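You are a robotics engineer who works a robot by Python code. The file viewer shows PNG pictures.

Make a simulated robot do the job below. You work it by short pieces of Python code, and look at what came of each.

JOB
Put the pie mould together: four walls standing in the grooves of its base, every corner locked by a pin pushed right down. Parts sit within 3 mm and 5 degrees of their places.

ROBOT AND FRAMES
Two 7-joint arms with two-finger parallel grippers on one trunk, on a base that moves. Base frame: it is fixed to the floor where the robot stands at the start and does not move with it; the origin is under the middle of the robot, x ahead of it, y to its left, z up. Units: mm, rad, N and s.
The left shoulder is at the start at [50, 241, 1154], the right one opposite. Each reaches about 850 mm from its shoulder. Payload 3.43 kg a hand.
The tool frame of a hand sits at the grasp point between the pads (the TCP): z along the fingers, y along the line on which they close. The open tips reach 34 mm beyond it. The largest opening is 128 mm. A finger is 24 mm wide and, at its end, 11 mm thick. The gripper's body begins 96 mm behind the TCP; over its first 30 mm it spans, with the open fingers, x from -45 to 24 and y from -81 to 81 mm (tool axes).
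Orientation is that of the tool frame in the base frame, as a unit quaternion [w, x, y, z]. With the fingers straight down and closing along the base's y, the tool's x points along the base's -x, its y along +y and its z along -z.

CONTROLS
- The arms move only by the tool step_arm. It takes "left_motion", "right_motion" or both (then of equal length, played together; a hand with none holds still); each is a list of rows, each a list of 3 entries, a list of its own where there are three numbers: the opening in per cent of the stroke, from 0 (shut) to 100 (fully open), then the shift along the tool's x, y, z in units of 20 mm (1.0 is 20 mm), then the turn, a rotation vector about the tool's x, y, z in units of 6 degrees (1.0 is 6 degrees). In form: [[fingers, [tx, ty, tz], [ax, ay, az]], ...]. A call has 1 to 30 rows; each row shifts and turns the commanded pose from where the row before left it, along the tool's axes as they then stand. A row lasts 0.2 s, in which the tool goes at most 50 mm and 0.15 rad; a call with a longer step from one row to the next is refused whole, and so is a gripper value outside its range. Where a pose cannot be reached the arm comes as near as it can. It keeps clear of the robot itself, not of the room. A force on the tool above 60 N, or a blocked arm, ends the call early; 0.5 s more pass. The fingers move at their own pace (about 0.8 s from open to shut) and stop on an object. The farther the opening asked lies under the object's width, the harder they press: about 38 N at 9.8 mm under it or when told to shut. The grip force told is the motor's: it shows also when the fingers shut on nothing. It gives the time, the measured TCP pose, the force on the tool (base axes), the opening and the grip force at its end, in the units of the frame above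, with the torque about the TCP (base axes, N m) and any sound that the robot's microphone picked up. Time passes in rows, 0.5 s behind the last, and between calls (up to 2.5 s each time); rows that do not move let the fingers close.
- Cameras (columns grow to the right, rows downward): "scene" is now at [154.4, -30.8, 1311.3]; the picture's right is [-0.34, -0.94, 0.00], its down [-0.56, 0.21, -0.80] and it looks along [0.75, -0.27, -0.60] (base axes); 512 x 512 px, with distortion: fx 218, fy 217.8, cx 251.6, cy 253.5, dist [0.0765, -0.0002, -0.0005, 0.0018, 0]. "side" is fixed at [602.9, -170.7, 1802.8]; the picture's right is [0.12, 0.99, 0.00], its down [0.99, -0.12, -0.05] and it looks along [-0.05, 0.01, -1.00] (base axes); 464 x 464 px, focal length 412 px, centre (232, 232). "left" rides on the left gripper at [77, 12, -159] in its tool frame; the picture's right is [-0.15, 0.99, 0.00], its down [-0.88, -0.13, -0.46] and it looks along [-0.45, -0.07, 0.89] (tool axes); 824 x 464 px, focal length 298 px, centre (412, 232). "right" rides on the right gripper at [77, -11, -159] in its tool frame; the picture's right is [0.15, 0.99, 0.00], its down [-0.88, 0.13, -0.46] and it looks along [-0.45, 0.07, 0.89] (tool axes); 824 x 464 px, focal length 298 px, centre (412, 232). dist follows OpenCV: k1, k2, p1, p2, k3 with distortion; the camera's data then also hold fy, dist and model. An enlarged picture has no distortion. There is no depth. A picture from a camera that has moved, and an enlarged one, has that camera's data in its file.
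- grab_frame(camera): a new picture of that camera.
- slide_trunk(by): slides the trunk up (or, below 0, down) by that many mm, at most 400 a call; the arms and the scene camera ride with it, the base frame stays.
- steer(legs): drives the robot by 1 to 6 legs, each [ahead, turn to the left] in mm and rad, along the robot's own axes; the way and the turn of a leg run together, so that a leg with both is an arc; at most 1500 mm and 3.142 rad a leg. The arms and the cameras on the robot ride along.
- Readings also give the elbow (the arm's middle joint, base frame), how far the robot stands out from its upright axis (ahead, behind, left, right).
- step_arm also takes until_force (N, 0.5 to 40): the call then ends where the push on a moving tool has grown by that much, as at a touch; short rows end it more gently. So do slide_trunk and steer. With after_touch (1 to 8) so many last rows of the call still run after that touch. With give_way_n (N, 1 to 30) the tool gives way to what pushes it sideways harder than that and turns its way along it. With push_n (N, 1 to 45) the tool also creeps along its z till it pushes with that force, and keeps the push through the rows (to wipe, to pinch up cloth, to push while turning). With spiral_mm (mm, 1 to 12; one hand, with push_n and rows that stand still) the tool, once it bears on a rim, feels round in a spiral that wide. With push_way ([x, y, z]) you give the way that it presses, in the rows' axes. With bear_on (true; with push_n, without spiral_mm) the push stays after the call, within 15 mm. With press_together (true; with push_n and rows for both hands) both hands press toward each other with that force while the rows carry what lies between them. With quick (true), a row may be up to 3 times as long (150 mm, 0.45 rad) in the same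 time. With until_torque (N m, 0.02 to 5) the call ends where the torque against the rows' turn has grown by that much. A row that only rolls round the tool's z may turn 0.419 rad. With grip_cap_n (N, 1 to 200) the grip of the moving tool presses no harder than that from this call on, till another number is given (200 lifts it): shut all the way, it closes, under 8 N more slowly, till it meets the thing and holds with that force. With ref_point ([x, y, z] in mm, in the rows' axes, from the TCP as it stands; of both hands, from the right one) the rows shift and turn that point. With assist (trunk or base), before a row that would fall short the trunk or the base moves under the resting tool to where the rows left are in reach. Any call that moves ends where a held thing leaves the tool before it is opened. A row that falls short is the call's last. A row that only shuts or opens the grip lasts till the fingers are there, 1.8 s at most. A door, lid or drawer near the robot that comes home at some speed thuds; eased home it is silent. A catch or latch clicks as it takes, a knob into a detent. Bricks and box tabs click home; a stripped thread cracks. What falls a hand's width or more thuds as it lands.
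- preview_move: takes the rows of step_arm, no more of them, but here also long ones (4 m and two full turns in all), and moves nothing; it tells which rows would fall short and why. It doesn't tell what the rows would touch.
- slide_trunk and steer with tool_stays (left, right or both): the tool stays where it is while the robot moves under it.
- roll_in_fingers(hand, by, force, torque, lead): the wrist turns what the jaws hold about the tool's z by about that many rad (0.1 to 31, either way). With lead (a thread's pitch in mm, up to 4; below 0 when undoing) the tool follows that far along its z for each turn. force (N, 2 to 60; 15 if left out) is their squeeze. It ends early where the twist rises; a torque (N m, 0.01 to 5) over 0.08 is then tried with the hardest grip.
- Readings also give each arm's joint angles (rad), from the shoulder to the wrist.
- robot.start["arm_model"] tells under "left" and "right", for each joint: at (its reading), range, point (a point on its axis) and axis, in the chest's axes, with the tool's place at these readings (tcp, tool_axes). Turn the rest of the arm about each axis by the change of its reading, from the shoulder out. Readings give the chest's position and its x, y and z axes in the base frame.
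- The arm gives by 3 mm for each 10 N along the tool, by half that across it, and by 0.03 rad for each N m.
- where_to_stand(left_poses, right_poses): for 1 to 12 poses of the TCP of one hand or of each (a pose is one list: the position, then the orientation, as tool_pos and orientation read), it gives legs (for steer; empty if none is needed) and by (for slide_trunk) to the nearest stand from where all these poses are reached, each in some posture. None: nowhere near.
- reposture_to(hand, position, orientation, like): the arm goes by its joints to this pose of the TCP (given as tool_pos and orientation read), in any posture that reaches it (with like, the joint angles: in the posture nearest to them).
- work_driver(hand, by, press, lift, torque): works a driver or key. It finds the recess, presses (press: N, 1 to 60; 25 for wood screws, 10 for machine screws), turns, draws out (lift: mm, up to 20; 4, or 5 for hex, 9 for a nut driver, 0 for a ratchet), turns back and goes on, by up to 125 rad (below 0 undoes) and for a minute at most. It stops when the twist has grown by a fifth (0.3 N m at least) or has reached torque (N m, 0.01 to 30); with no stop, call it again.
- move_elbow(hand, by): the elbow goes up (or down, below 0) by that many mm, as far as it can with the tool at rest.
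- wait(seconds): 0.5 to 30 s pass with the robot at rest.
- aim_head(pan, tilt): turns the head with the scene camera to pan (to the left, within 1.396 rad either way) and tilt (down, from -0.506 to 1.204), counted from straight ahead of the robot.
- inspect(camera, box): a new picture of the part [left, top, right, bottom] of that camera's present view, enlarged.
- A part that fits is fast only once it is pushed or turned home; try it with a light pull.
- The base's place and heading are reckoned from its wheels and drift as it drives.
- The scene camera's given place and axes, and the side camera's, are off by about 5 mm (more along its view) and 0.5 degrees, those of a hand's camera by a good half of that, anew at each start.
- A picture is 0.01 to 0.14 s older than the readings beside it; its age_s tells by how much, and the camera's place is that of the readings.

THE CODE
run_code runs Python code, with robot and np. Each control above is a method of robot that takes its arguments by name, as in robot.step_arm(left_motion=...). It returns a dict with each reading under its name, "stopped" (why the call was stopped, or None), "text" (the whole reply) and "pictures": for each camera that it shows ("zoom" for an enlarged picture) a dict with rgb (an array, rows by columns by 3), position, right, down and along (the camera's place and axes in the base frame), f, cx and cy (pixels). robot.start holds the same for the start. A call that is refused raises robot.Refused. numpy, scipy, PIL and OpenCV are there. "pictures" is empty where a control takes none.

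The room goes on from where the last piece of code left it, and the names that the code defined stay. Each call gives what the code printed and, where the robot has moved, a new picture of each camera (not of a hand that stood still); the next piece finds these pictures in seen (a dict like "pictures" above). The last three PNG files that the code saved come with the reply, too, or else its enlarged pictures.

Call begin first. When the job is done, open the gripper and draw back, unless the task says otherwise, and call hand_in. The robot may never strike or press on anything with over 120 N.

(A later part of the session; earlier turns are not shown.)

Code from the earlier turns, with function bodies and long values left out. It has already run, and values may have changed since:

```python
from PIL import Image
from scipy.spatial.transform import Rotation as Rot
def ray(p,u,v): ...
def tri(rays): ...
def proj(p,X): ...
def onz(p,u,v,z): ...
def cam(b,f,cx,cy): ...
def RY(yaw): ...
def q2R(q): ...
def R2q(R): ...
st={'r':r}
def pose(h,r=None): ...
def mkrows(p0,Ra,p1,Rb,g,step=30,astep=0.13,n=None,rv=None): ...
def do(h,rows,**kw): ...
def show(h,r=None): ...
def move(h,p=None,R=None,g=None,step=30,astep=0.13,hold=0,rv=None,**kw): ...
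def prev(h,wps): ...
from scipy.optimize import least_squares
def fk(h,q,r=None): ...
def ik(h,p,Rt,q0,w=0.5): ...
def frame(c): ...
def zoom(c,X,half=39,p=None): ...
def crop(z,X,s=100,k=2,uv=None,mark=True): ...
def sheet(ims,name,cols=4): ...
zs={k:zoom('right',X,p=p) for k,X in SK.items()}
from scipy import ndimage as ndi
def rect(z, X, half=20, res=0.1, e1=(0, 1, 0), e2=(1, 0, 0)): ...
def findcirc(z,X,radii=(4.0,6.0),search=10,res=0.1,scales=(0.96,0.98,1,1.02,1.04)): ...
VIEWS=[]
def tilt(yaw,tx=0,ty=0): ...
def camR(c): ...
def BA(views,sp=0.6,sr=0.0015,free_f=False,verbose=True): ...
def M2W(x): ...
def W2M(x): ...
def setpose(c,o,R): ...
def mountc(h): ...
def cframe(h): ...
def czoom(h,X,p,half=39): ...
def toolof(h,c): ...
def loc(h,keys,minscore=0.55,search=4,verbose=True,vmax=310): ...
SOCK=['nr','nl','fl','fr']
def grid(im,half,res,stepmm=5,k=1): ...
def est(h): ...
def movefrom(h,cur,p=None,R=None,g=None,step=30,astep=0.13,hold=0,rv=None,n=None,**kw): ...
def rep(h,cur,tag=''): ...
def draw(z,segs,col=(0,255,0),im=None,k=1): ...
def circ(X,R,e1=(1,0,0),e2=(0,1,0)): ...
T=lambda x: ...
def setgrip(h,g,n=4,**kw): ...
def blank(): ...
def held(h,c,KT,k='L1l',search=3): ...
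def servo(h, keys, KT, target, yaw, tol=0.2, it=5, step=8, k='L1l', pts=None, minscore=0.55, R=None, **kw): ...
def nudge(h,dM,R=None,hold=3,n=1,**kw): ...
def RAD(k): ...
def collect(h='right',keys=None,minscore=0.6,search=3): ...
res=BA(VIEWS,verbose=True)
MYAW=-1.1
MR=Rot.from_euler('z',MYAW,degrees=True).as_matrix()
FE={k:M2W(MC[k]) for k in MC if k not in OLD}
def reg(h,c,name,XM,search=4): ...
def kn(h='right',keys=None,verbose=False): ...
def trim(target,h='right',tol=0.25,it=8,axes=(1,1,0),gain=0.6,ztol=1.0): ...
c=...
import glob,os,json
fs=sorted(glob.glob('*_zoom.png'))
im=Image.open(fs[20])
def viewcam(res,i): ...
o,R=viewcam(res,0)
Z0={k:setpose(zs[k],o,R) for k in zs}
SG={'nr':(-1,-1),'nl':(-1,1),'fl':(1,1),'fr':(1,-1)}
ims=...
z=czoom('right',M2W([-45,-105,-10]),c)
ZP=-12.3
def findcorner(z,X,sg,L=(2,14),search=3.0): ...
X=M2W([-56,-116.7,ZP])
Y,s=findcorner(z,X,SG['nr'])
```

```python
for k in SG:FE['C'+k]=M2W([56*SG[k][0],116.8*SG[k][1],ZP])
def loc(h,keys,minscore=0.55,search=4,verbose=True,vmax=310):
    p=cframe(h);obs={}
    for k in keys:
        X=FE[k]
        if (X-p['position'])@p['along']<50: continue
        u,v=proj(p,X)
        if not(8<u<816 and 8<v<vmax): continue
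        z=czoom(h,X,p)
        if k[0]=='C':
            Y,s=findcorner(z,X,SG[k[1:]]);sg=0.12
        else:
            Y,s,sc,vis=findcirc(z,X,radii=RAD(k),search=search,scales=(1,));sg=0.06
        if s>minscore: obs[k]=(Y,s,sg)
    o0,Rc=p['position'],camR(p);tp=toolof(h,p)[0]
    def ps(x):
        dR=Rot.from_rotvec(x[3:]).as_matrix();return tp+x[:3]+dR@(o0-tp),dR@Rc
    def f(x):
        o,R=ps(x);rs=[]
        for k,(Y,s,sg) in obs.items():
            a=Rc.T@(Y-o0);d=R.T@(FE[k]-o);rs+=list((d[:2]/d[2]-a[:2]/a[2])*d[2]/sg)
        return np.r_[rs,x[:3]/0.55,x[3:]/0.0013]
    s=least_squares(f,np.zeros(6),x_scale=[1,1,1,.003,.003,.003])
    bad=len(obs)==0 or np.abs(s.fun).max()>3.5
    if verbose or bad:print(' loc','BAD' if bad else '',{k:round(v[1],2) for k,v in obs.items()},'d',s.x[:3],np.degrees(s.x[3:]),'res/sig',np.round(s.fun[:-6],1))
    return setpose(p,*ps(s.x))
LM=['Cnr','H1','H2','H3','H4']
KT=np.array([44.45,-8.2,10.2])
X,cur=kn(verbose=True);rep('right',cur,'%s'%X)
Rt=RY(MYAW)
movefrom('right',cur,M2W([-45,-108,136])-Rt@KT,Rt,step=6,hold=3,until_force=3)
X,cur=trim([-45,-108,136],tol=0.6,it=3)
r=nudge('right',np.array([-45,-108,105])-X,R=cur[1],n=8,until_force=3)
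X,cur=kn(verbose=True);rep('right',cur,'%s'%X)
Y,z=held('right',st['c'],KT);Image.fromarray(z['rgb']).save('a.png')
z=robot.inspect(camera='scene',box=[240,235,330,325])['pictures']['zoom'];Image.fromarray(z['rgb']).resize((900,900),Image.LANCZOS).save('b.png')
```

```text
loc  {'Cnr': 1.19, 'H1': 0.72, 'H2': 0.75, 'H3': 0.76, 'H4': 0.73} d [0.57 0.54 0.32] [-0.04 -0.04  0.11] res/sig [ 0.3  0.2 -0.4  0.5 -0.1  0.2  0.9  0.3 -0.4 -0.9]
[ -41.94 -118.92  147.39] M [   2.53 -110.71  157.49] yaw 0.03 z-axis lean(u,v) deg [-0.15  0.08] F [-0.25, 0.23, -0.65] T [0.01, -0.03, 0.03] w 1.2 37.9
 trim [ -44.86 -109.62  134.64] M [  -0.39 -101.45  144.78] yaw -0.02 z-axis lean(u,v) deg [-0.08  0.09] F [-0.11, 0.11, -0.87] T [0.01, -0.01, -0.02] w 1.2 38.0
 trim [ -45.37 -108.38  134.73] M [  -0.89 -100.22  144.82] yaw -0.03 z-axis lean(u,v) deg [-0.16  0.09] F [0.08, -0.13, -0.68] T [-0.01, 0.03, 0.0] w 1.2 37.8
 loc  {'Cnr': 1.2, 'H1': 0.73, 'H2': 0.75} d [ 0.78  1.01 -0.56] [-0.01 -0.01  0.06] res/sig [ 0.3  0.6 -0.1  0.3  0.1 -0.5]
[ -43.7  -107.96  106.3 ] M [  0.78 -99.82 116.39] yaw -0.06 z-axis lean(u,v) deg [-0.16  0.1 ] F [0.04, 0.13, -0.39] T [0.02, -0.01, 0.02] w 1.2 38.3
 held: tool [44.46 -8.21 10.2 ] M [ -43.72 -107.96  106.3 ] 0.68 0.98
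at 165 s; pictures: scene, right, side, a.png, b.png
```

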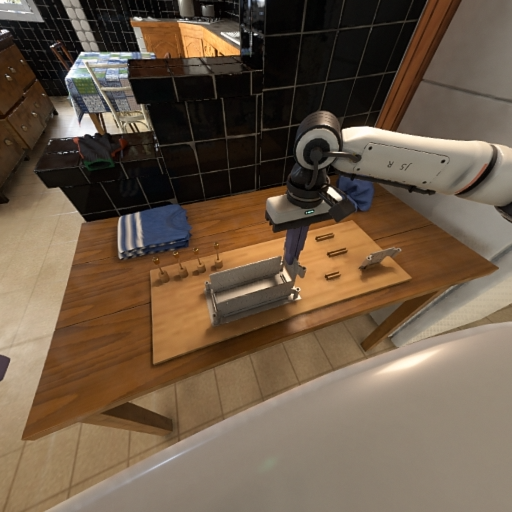

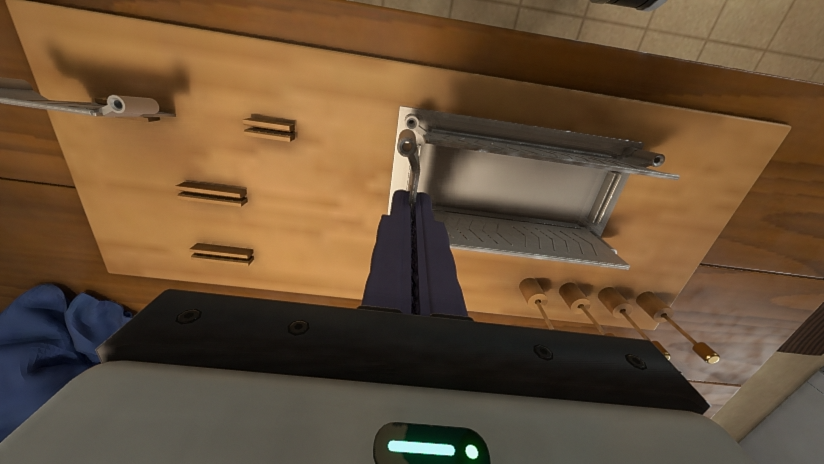

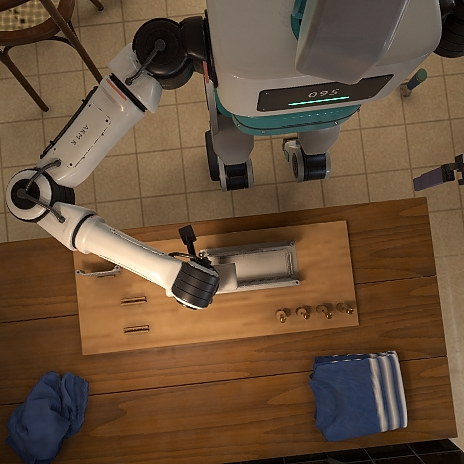

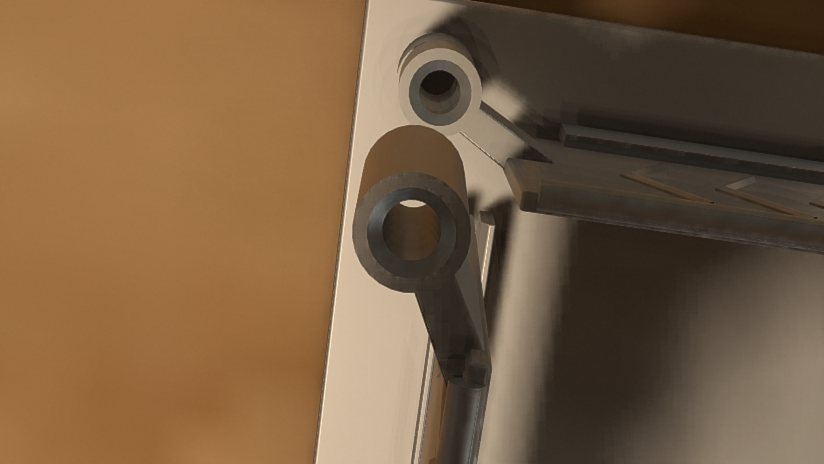

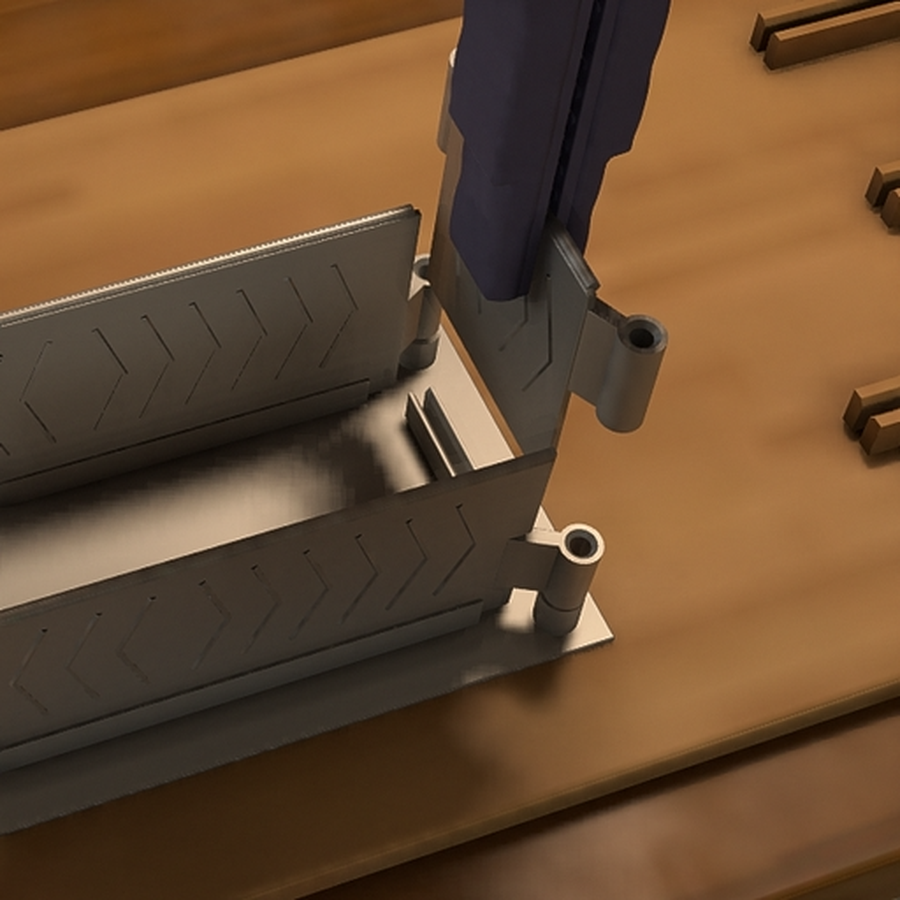

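```python
r=nudge('right',np.array([-44.8,-107.8,73])-X,R=cur[1],n=9,until_force=3)
X,cur=kn(verbose=True);rep('right',cur,'%s'%X)
if not r['stopped']:
    r=nudge('right',(np.array([-45,-105,73])-X)*0.85,R=cur[1],n=2,until_force=3)
    X,cur=trim([-45,-105,73],tol=0.45,it=4)
Y,z=held('right',st['c'],KT);Image.fromarray(z['rgb']).save('a.png')
z=robot.inspect(camera='scene',box=[240,235,330,325])['pictures']['zoom'];Image.fromarray(z['rgb']).resize((900,900),Image.LANCZOS).save('b.png')
```

```text
loc  {'Cnr': 1.23} d [ 0.16 -0.29  0.02] [-0.01 -0.    0.01] res/sig [-0.1  0. ]
[ -46.97 -107.35   72.74] M [ -2.47 -99.28  82.85] yaw -0.14 z-axis lean(u,v) deg [-0.14  0.08] F [0.53, 0.33, -0.63] T [0.01, -0.02, 0.02] w 1.2 37.5
 trim [ -44.33 -106.1    73.81] M [  0.16 -97.99  83.93] yaw -0.09 z-axis lean(u,v) deg [-0.13  0.12] F [0.19, -0.17, -0.46] T [0.02, -0.04, -0.02] w 1.2 38.5
 trim [ -45.61 -104.48   73.74] M [ -1.13 -96.38  83.87] yaw -0.10 z-axis lean(u,v) deg [-0.11  0.1 ] F [-0.24, 0.07, -0.7] T [0.02, 0.0, 0.0] w 1.2 37.9
 trim [ -44.52 -104.98   73.56] M [ -0.02 -96.94  83.67] yaw -0.17 z-axis lean(u,v) deg [-0.15  0.15] F [0.24, -0.03, -0.16] T [-0.02, 0.03, 0.0] w 1.2 38.3
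 trim [ -44.54 -104.94   73.56] M [ -0.05 -96.89  83.67] yaw -0.16 z-axis lean(u,v) deg [-0.14  0.16] F [-0.04, 0.04, -0.81] T [0.0, 0.0, 0.02] w 1.2 38.1
 trim [ -44.87 -105.9    72.9 ] M [ -0.38 -97.82  83.01] yaw -0.12 z-axis lean(u,v) deg [-0.15  0.14] F [0.06, 0.41, -0.28] T [-0.04, -0.01, -0.01] w 1.2 37.8
 held: tool [44.45 -8.19 10.2 ] M [ -44.88 -105.89   72.9 ] 0.64 0.98
at 172 s; pictures: scene, right, side, a.png, b.png
```

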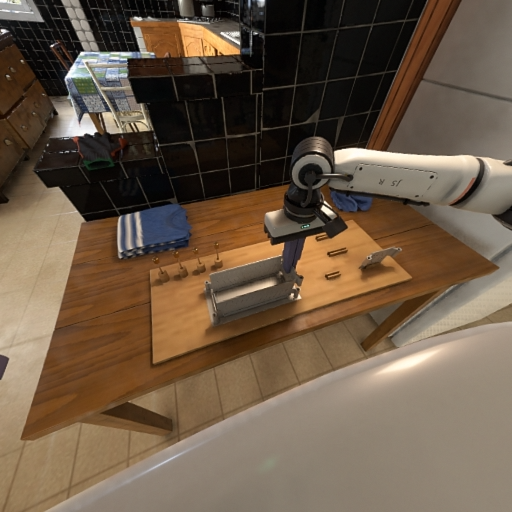

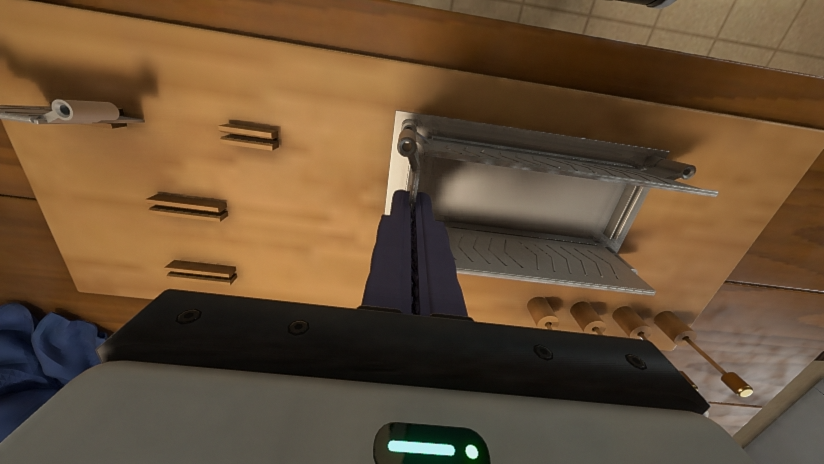

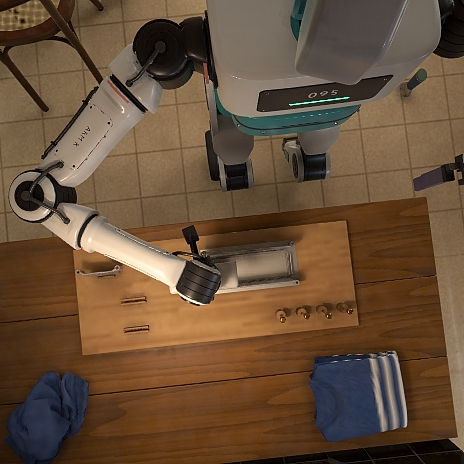

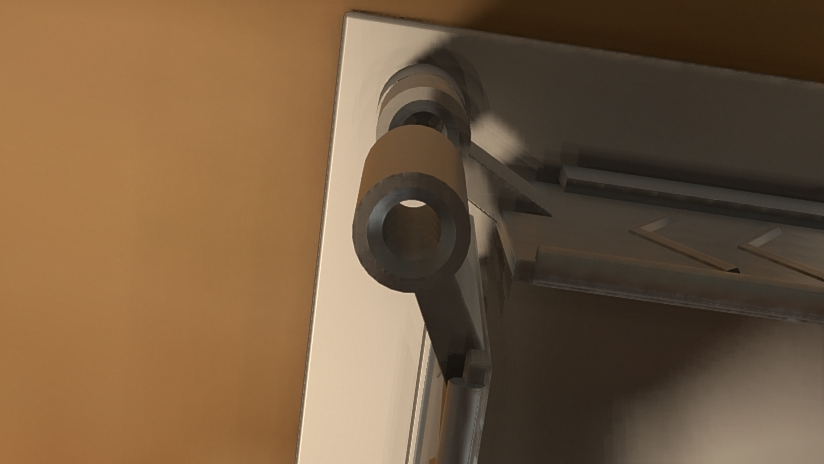

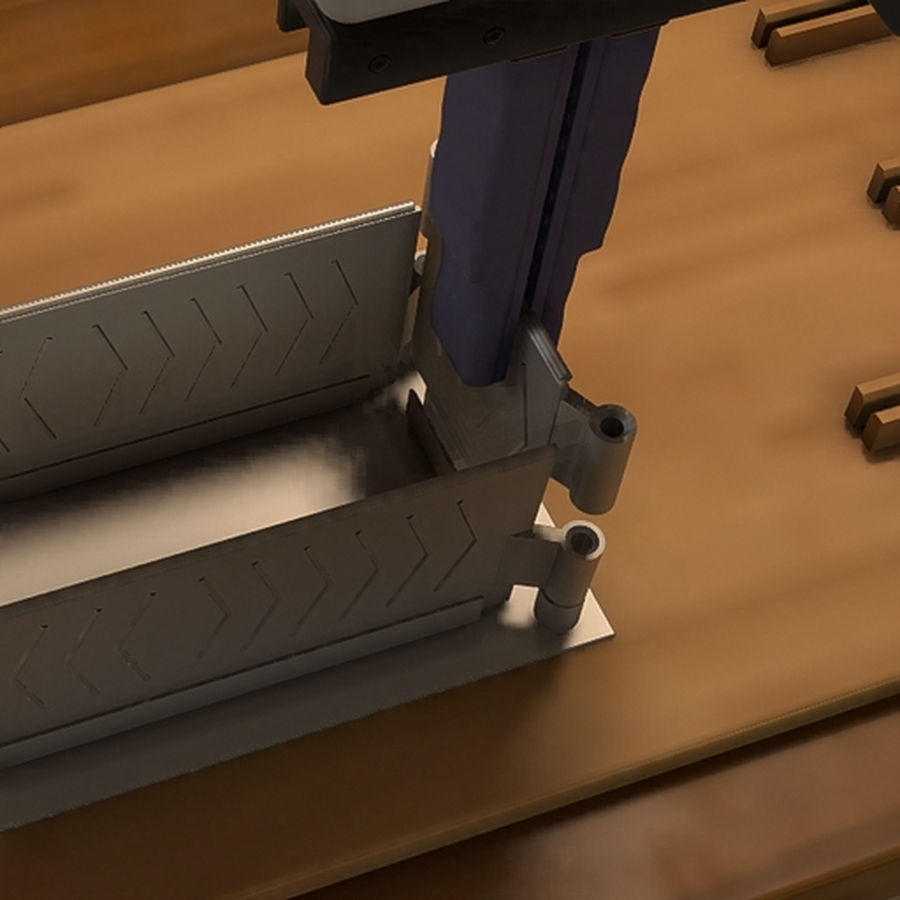

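```python
r=nudge('right',[0,0.5,-2],R=cur[1],n=1,hold=0)
r=nudge('right',[0,0,-8],R=cur[1],n=8,until_force=4)
X,cur=kn();rep('right',cur,'%s'%X)
if not r['stopped']:
    r=nudge('right',[np.clip((-45-X[0])*0.6,-1,1),0,-8],R=cur[1],n=12,hold=0,until_force=4)
    X,cur=kn();rep('right',cur,'%s'%X)
    if X[2]<59.8: X,cur=trim([-45,-105,0],axes=(1,0,0),it=4,tol=0.35,gain=0.5)
Y,z=held('right',st['c'],KT);Image.fromarray(z['rgb']).save('a.png')
z=robot.inspect(camera='scene',box=[240,235,330,325])['pictures']['zoom'];Image.fromarray(z['rgb']).resize((900,900),Image.LANCZOS).save('b.png')
```

```text
[ -44.2  -104.9    62.97] M [  0.29 -96.79  73.07] yaw -0.10 z-axis lean(u,v) deg [-0.16  0.09] F [-0.14, 0.0, -0.65] T [0.0, 0.0, 0.0] w 1.2 38.5
STOPPED stopped in row 10 (right hand): the force on the tool changed by as much as was asked; the commanded pose now lies on the row's line, as far along as the tool got
[ -44.71 -104.7    59.43] M [ -0.22 -96.59  69.56] yaw -0.10 z-axis lean(u,v) deg [-0.1   0.08] F [-0.9, -0.6, 0.8] T [0.01, 0.0, 0.02] w 1.2 38.1
 trim [ -44.71 -104.7    59.43] M [ -0.22 -96.59  69.56] yaw -0.10 z-axis lean(u,v) deg [-0.1   0.08] F [-0.9, -0.6, 0.8] T [0.01, 0.0, 0.02] w 1.2 38.1
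 held: tool [44.45 -8.19 10.2 ] M [ -44.71 -104.69   59.43] 0.65 0.98
at 178 s; pictures: scene, right, side, a.png, b.png
```

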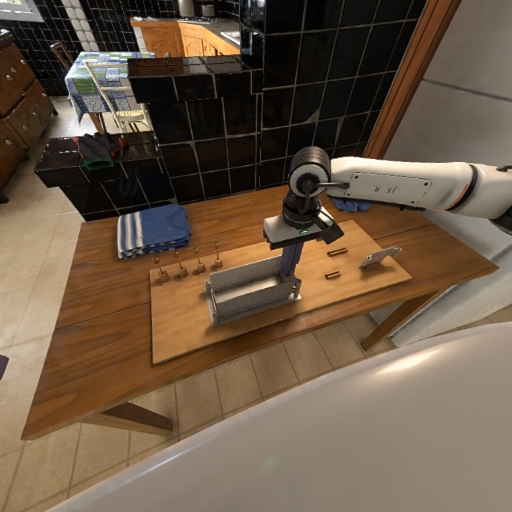

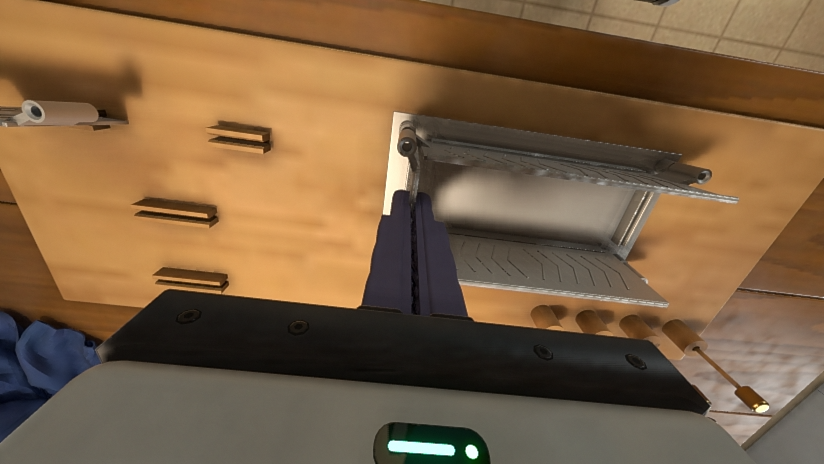

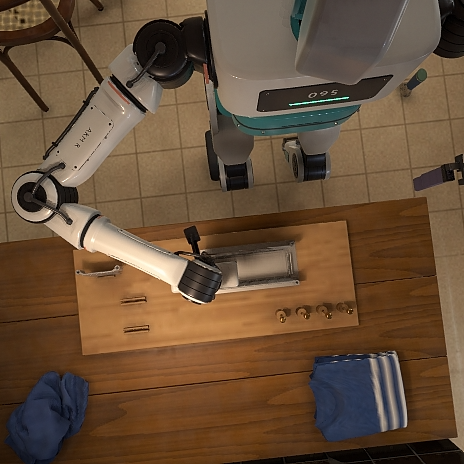

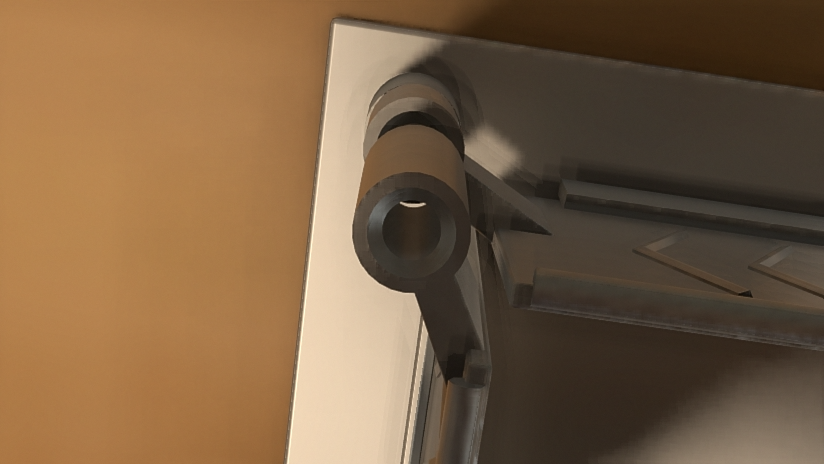

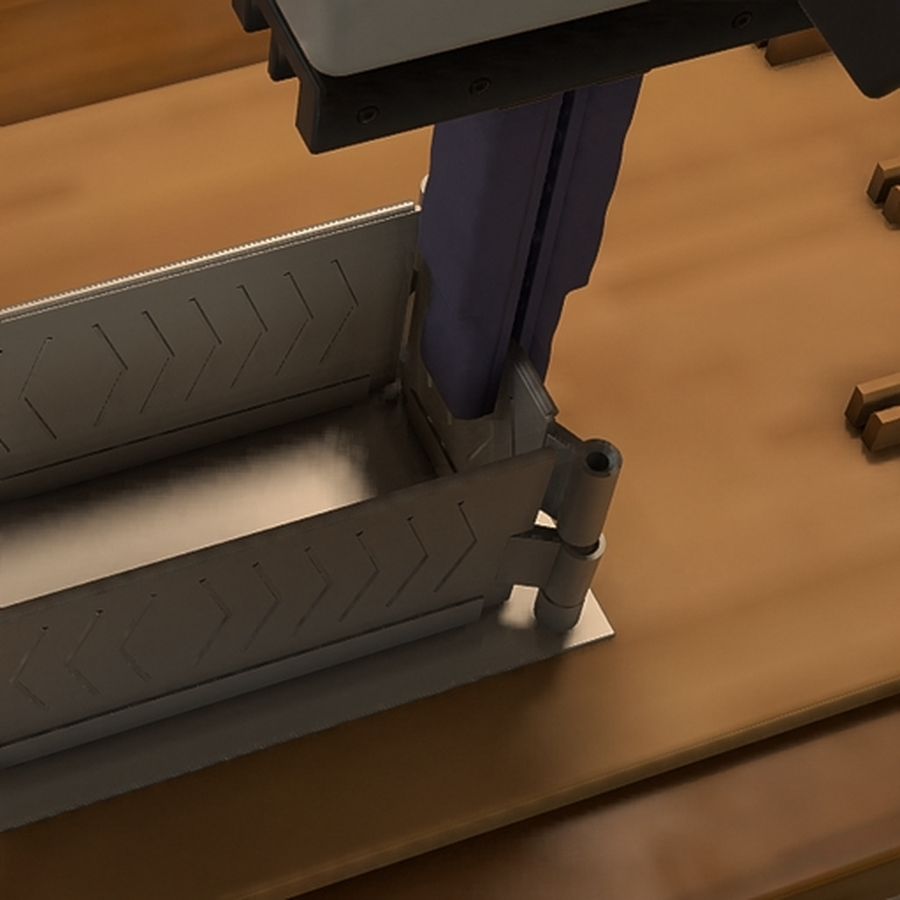

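```python
setgrip('right',6,2);setgrip('right',20,3);show('right')
c=loc('right',LM);Y,z=held('right',c,KT,search=5)
cur=toolof('right',c)
movefrom('right',cur,cur[0]+[0,0,75],None,step=15,hold=2)
c=loc('right',LM);rep('right',toolof('right',c))
vs=[reg('right',c,'Rn',[-45,-106,58.6],5)['rgb'],reg('right',c,'Rf',[45,-106,58.6],5)['rgb']]
sheet(vs,'a.png',2)
move('right',M2W([-19.5,-350,150]),-90+MYAW,g=25,astep=0.14)
move('right',M2W([-19.5,-350,110]),-90+MYAW,hold=2)
c=cframe('right');cur=toolof('right',c);rep('right',cur)
for k in ('S2l','S2r'):
    z=czoom('right',FE[k],c);Y,s,sc,vis=findcirc(z,FE[k],RAD(k),5,scales=(0.98,1,1.02));print(k,W2M(Y),W2M(FE[k]),s,sc)
z=czoom('right',M2W([-20,-335,0]),c,39)
Image.fromarray(grid(rect(z,M2W([-20,-325,-14.5]),20,0.05,MR[:,1],MR[:,0]),20,0.05)).save('b.png')
```

```text
right t 180.0 p [ 646.8 -230.8  877.9] yaw/ty/tx [-1.26  0.11  0.12] F [-0.4, 0.1, -0.1] T [0.02, 0.0, 0.03] w 25.7 gf 0.1
 loc  {'Cnr': 1.25} d [-0.85  0.58 -0.1 ] [ 0.02  0.02 -0.02] res/sig [ 0.3 -0.3]
 held: tool [ 44.72 -12.77  10.19] M [ -44.99 -109.26   59.42] 0.64 0.98
 loc  {'Cnr': 1.16, 'H1': 0.73, 'H2': 0.74, 'H3': 0.76, 'H4': 0.71} d [-0.03  0.32  0.07] [-0.03 -0.    0.08] res/sig [ 0.4 -0.  -0.3  0.4 -0.2  0.1  0.5  0.2 -0.  -0.7]
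 M [ -0.27 -95.87 142.26] yaw -0.04 z-axis lean(u,v) deg [-0.03  0.1 ] F [-0.21, 0.3, 0.42] T [0.01, 0.01, -0.05] w 25.7 0.1
 reg Rn [ -44.89 -109.3    58.6 ] 0.88 0.98
 reg Rf [  44.81 -109.41   58.6 ] 0.43 0.98
 M [ -20.66 -350.43  111.9 ] yaw -89.92 z-axis lean(u,v) deg [ 0.52 -0.19] F [0.13, 0.06, -0.32] T [-0.02, 0.02, -0.01] w 32.4 0.1
S2l [ -34.04 -305.72   55.58] [ -32.44 -304.87   55.58] 0.852742612361908 0.98
S2r [ -34.1  -395.58   55.86] [ -32.34 -394.56   55.86] 0.6763688325881958 0.98
at 186 s; pictures: scene, right, side, a.png, b.png
```

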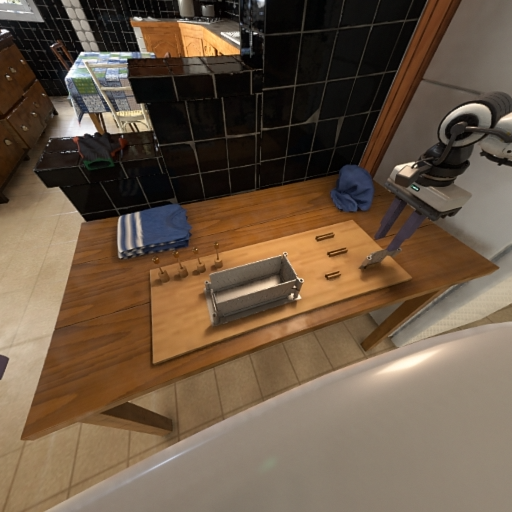

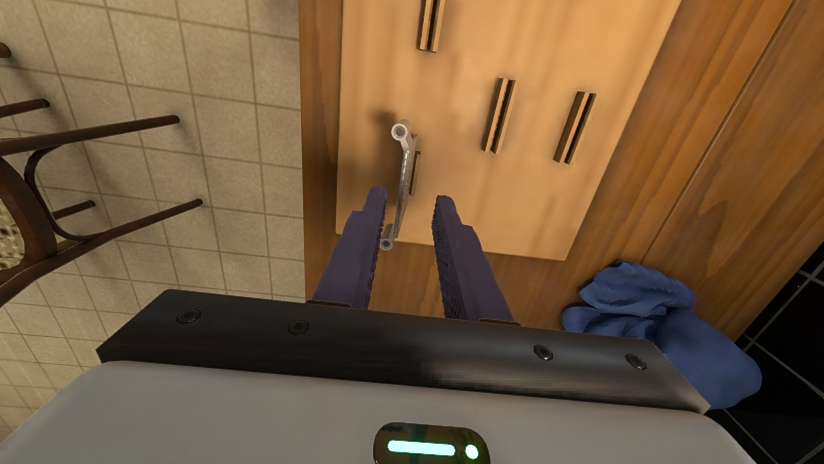

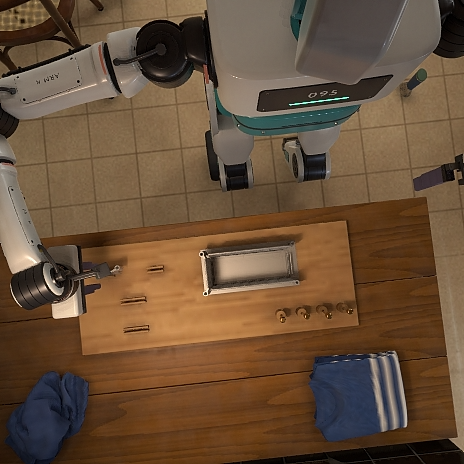

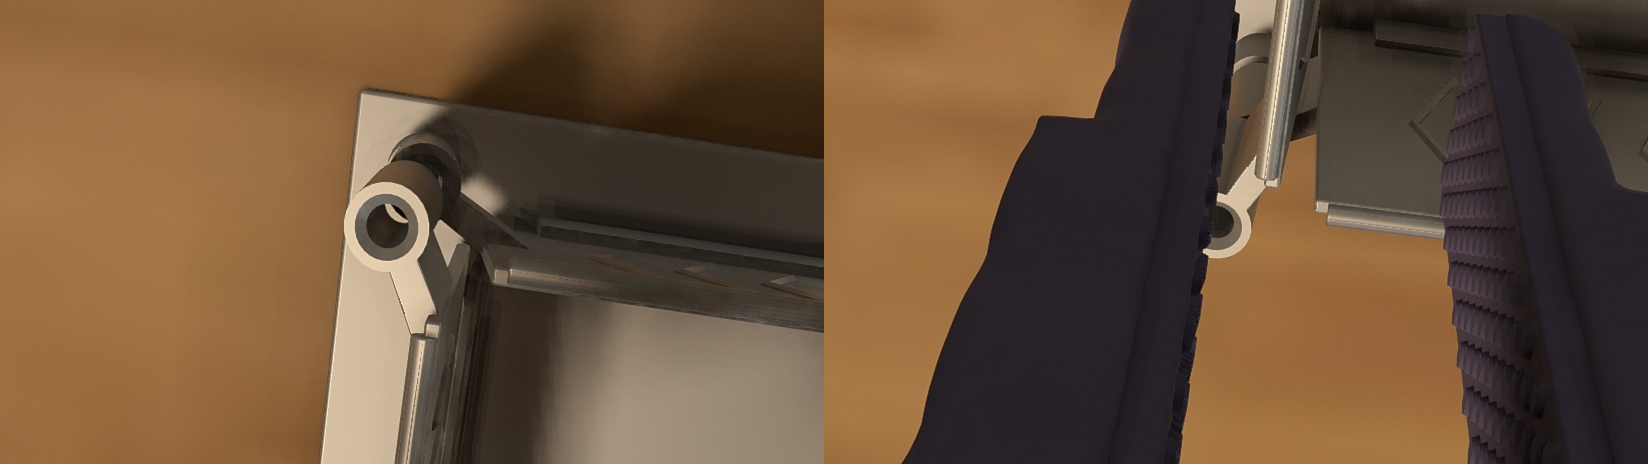

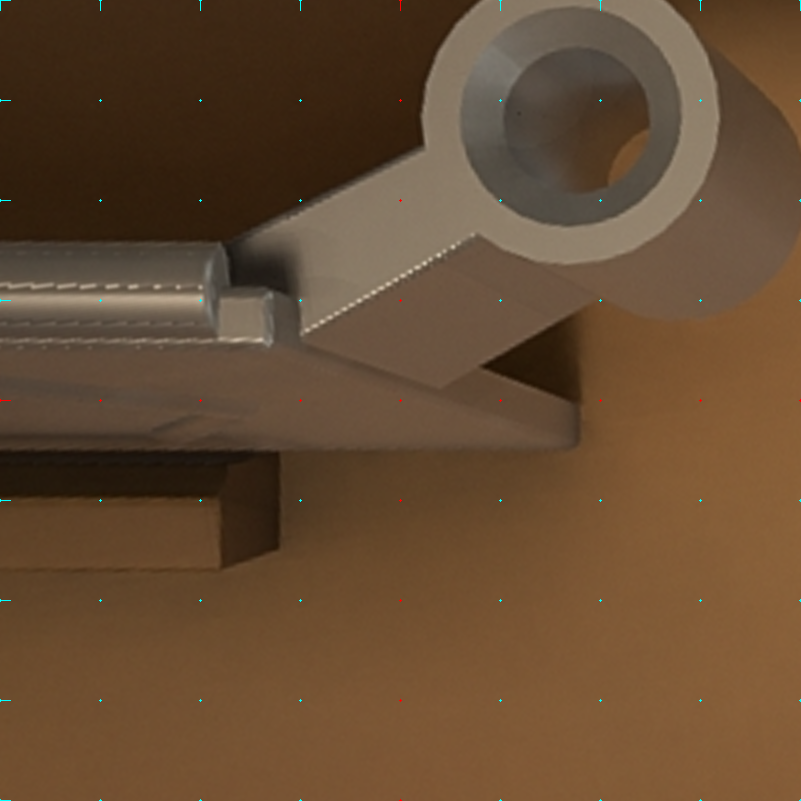

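```python
movefrom('right',cur,M2W([-19.2,-350.6,66.2]),-90+MYAW,step=12,hold=3,until_force=6)
c=cframe('right');cur=toolof('right',c);rep('right',cur)
e=np.array([-19.2,0,0])-W2M(cur[0])*[1,0,0]
if abs(e[0])>0.7: nudge('right',e*0.7,R=cur[1]);c=cframe('right');cur=toolof('right',c);rep('right',cur)
setgrip('right',14,2);setgrip('right',0,5)
c=cframe('right');cur=toolof('right',c);rep('right',cur)
X=M2W([-27.3,-305.3,56.6]);z=czoom('right',X,c);Y,s,sc,vis=findcirc(z,X,RAD('L1l'),5,scales=(0.98,1,1.02));print(W2M(Y),s,sc)
KT=cur[1].T@(Y-cur[0]);print('knuckle in tool',KT)
Image.fromarray(z['rgb']).save('a.png')
```

```text
M [ -19.86 -349.36   64.3 ] yaw -90.01 z-axis lean(u,v) deg [-0.01 -0.01] F [0.23, 0.16, -0.22] T [0.01, -0.01, -0.03] w 32.4 0.1
 M [ -19.8  -349.41   64.3 ] yaw -90.00 z-axis lean(u,v) deg [ 0.01 -0.01] F [0.3, -0.06, 0.1] T [0.02, -0.02, 0.05] w 1.0 38.0
[ -28.01 -305.55   56.6 ] 0.9076187610626221 0.98
knuckle in tool [43.86 -8.21  7.69]
at 191 s; pictures: scene, right, side, a.png
```

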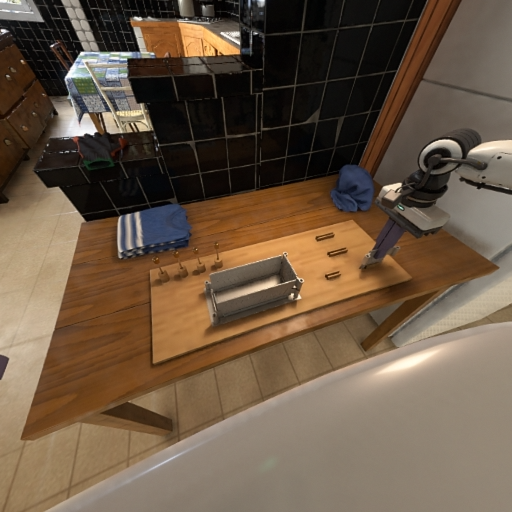

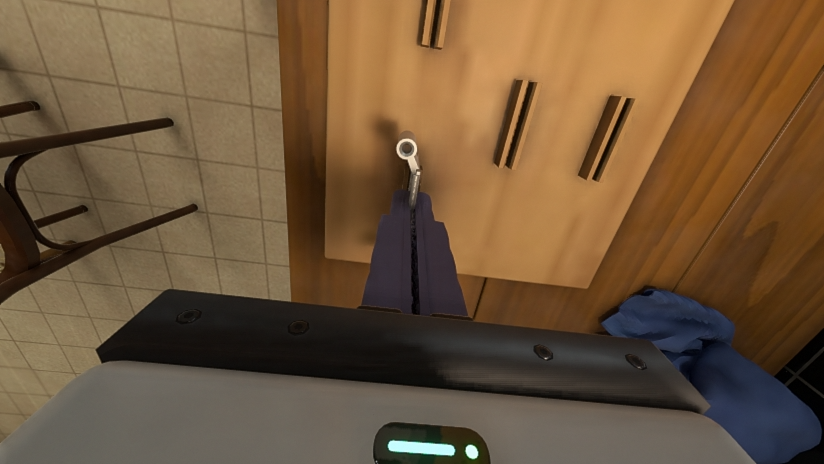

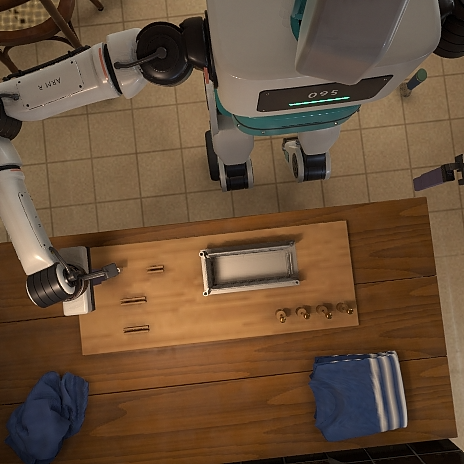

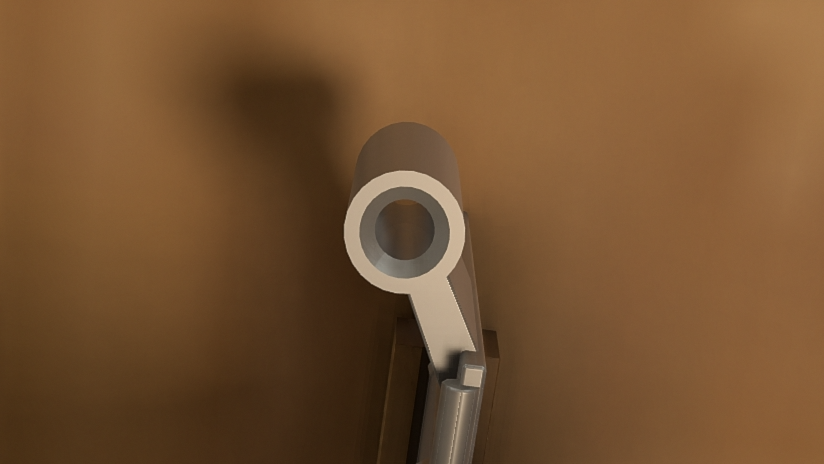

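```python
for k in('S2l','S2r'):FE.pop(k)
r=movefrom('right',cur,cur[0]+[0,0,25],None,step=6,until_force=10);show('right')
if not r['stopped']:
    cur=est('right');movefrom('right',cur,M2W([-19,-350,175]),-90+MYAW,step=25)
    cur=est('right');movefrom('right',cur,M2W([0,101,170]),-180+MYAW,step=30,astep=0.1,hold=3)
    LM=['Cfl','H1','H2','H3','H4']
    X,cur=kn(verbose=True);rep('right',cur,'%s'%X)
    Y,z=held('right',st['c'],KT);print(st['r']['right_joint angles'])
    Rt=RY(-180+MYAW)
    movefrom('right',cur,M2W([45,108,138])-Rt@KT,Rt,step=8,hold=3,until_force=3)
    X,cur=kn(verbose=True);rep('right',cur,'%s'%X)
    Y,z=held('right',st['c'],KT);Image.fromarray(z['rgb']).save('a.png')
```

```text
right t 192.2 p [ 620.7 -484.   896.1] yaw/ty/tx [-91.13   0.    -0.  ] F [0.4, 0.4, -0.2] T [0.03, 0.01, 0.02] w 1.0 gf 37.7
 loc  {'Cfl': 1.68, 'H1': 0.71, 'H3': 0.69} d [ 0.12  0.2  -0.52] [-0.01  0.02  0.05] res/sig [ 1.9  0.4 -0.9  0.1 -0.2 -0.4]
[ 45.44 110.93 157.6 ] M [  1.59 102.83 165.49] yaw 179.86 z-axis lean(u,v) deg [-0.26 -0.03] F [0.02, 0.21, -0.01] T [0.0, 0.05, 0.04] w 1.0 38.6
 held: tool [43.94 -8.19  7.69] M [ 45.52 110.9  157.6 ] 0.57 0.98
[1.571, 0.316, -1.403, 1.691, -1.545, 1.738, 1.403]
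 loc  {'Cfl': 1.72, 'H1': 0.71, 'H3': 0.62} d [ 0.21  0.13 -0.04] [-0.02 -0.    0.08] res/sig [ 1.7  0.4 -0.5 -0.1 -0.4 -0.1]
[ 45.19 107.79 140.29] M [  1.29  99.66 147.91] yaw 179.92 z-axis lean(u,v) deg [ 0.14 -0.2 ] F [0.16, -0.14, -0.16] T [-0.02, 0.0, -0.01] w 1.0 38.1
 held: tool [43.94 -8.18  7.69] M [ 45.27 107.76 140.29] 0.56 0.98
at 199 s; pictures: scene, right, side, a.png
```

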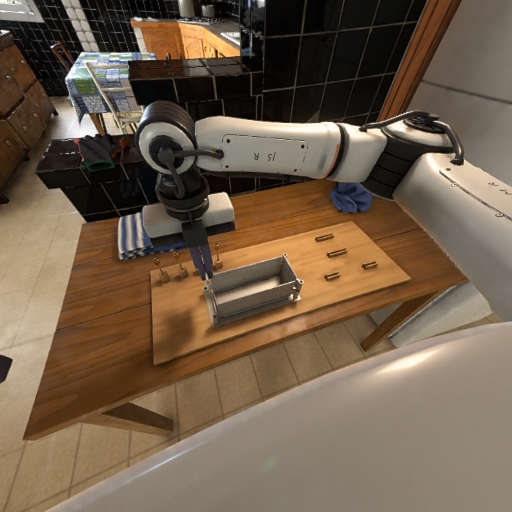

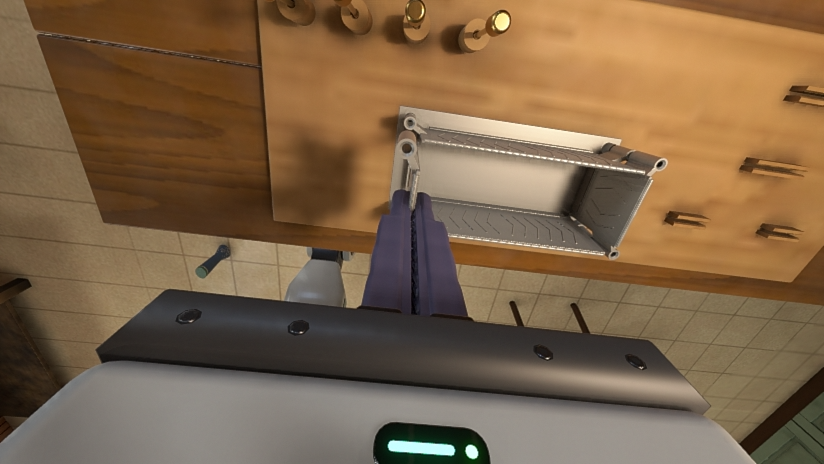

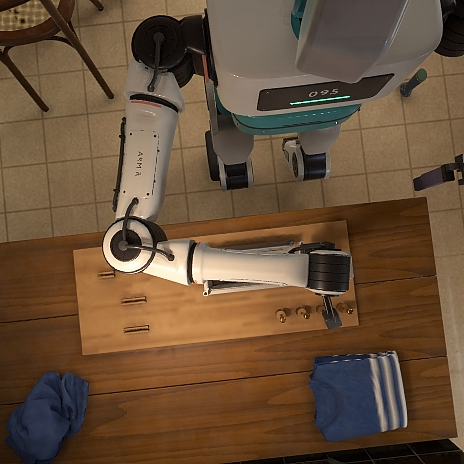

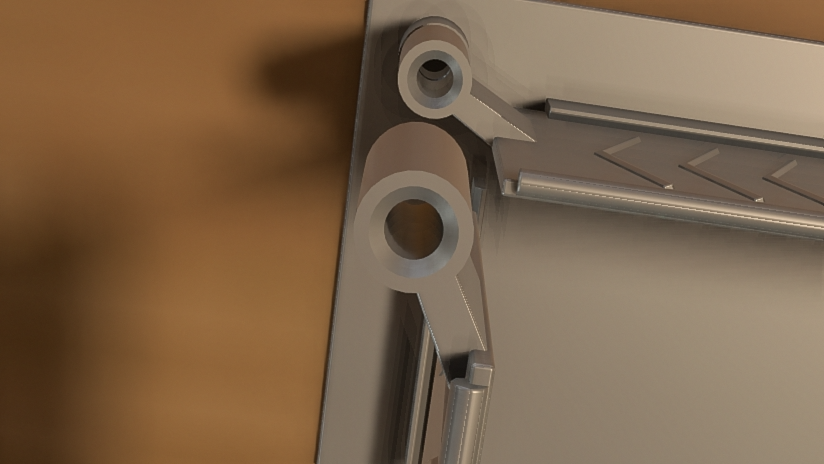

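```python
KT=np.array([43.94,-8.19,7.69])
z=czoom('right',FE['Bfl'],st['c']);Y,s,sc,vis=findcirc(z,FE['Bfl'],RAD('B'),5,scales=(0.98,1,1.02));print('Bfl',W2M(Y),s)
r=nudge('right',np.array([45,108,105])-X,R=cur[1],n=8,until_force=3)
X,cur=kn(verbose=True);rep('right',cur,'%s'%X)
if not r['stopped']:
    r=nudge('right',np.array([45,107.5,73])-X,R=cur[1],n=8,until_force=3)
    X,cur=kn(verbose=True);rep('right',cur,'%s'%X)
if not r['stopped']:
    r=nudge('right',(np.array([45,105,73])-X)*0.7,R=cur[1],n=2,until_force=3)
    X,cur=trim([45,105,73],tol=0.6,it=3,gain=0.5)
Y,z=held('right',st['c'],KT);Image.fromarray(z['rgb']).save('a.png')
z=robot.inspect(camera='scene',box=[175,250,265,340])['pictures']['zoom'];Image.fromarray(z['rgb']).resize((900,900),Image.LANCZOS).save('b.png')
```

```text
Bfl [ 45.47 105.08  26.  ] 0.8011265993118286
 loc  {'Cfl': 1.83, 'H1': 0.73} d [-0.11  0.89 -0.02] [0.01 0.03 0.13] res/sig [ 0.7  1.1 -0.5 -0.6]
[ 46.1  107.69 105.71] M [  2.13  99.57 113.32] yaw 179.93 z-axis lean(u,v) deg [ 0.14 -0.15] F [0.2, -0.07, -0.77] T [-0.01, 0.01, 0.01] w 1.0 38.2
 loc  {'Cfl': 1.85, 'H1': 0.66} d [ 0.48  0.06 -0.26] [-0.02  0.01  0.08] res/sig [ 1.   0.5 -0.5 -0.4]
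[ 45.17 106.84  73.91] M [ 1.2  98.75 81.53] yaw 179.91 z-axis lean(u,v) deg [ 0.13 -0.23] F [-0.14, -0.02, -0.99] T [0.02, 0.02, 0.0] w 1.0 38.3
 trim [ 45.19 106.06  73.85] M [ 1.22 97.97 81.47] yaw 179.89 z-axis lean(u,v) deg [ 0.12 -0.14] F [0.04, -0.09, -0.69] T [0.02, -0.02, -0.03] w 1.0 37.9
 trim [ 44.89 105.76  73.05] M [ 0.92 97.64 80.68] yaw 179.93 z-axis lean(u,v) deg [ 0.12 -0.18] F [0.05, 0.08, -0.3] T [-0.01, -0.01, -0.02] w 1.0 38.3
 trim [ 44.99 105.81  73.25] M [ 1.02 97.69 80.87] yaw 179.94 z-axis lean(u,v) deg [ 0.13 -0.18] F [-0.07, -0.23, -0.5] T [0.0, -0.02, 0.01] w 1.0 37.8
 trim [ 44.68 104.69  73.04] M [ 0.72 96.56 80.67] yaw 179.94 z-axis lean(u,v) deg [ 0.1  -0.08] F [0.34, -0.01, -0.5] T [-0.01, 0.0, -0.02] w 1.0 38.0
 held: tool [43.92 -8.17  7.69] M [ 44.67 104.67  73.04] 0.68 0.98
at 208 s; pictures: scene, right, side, a.png, b.png
```

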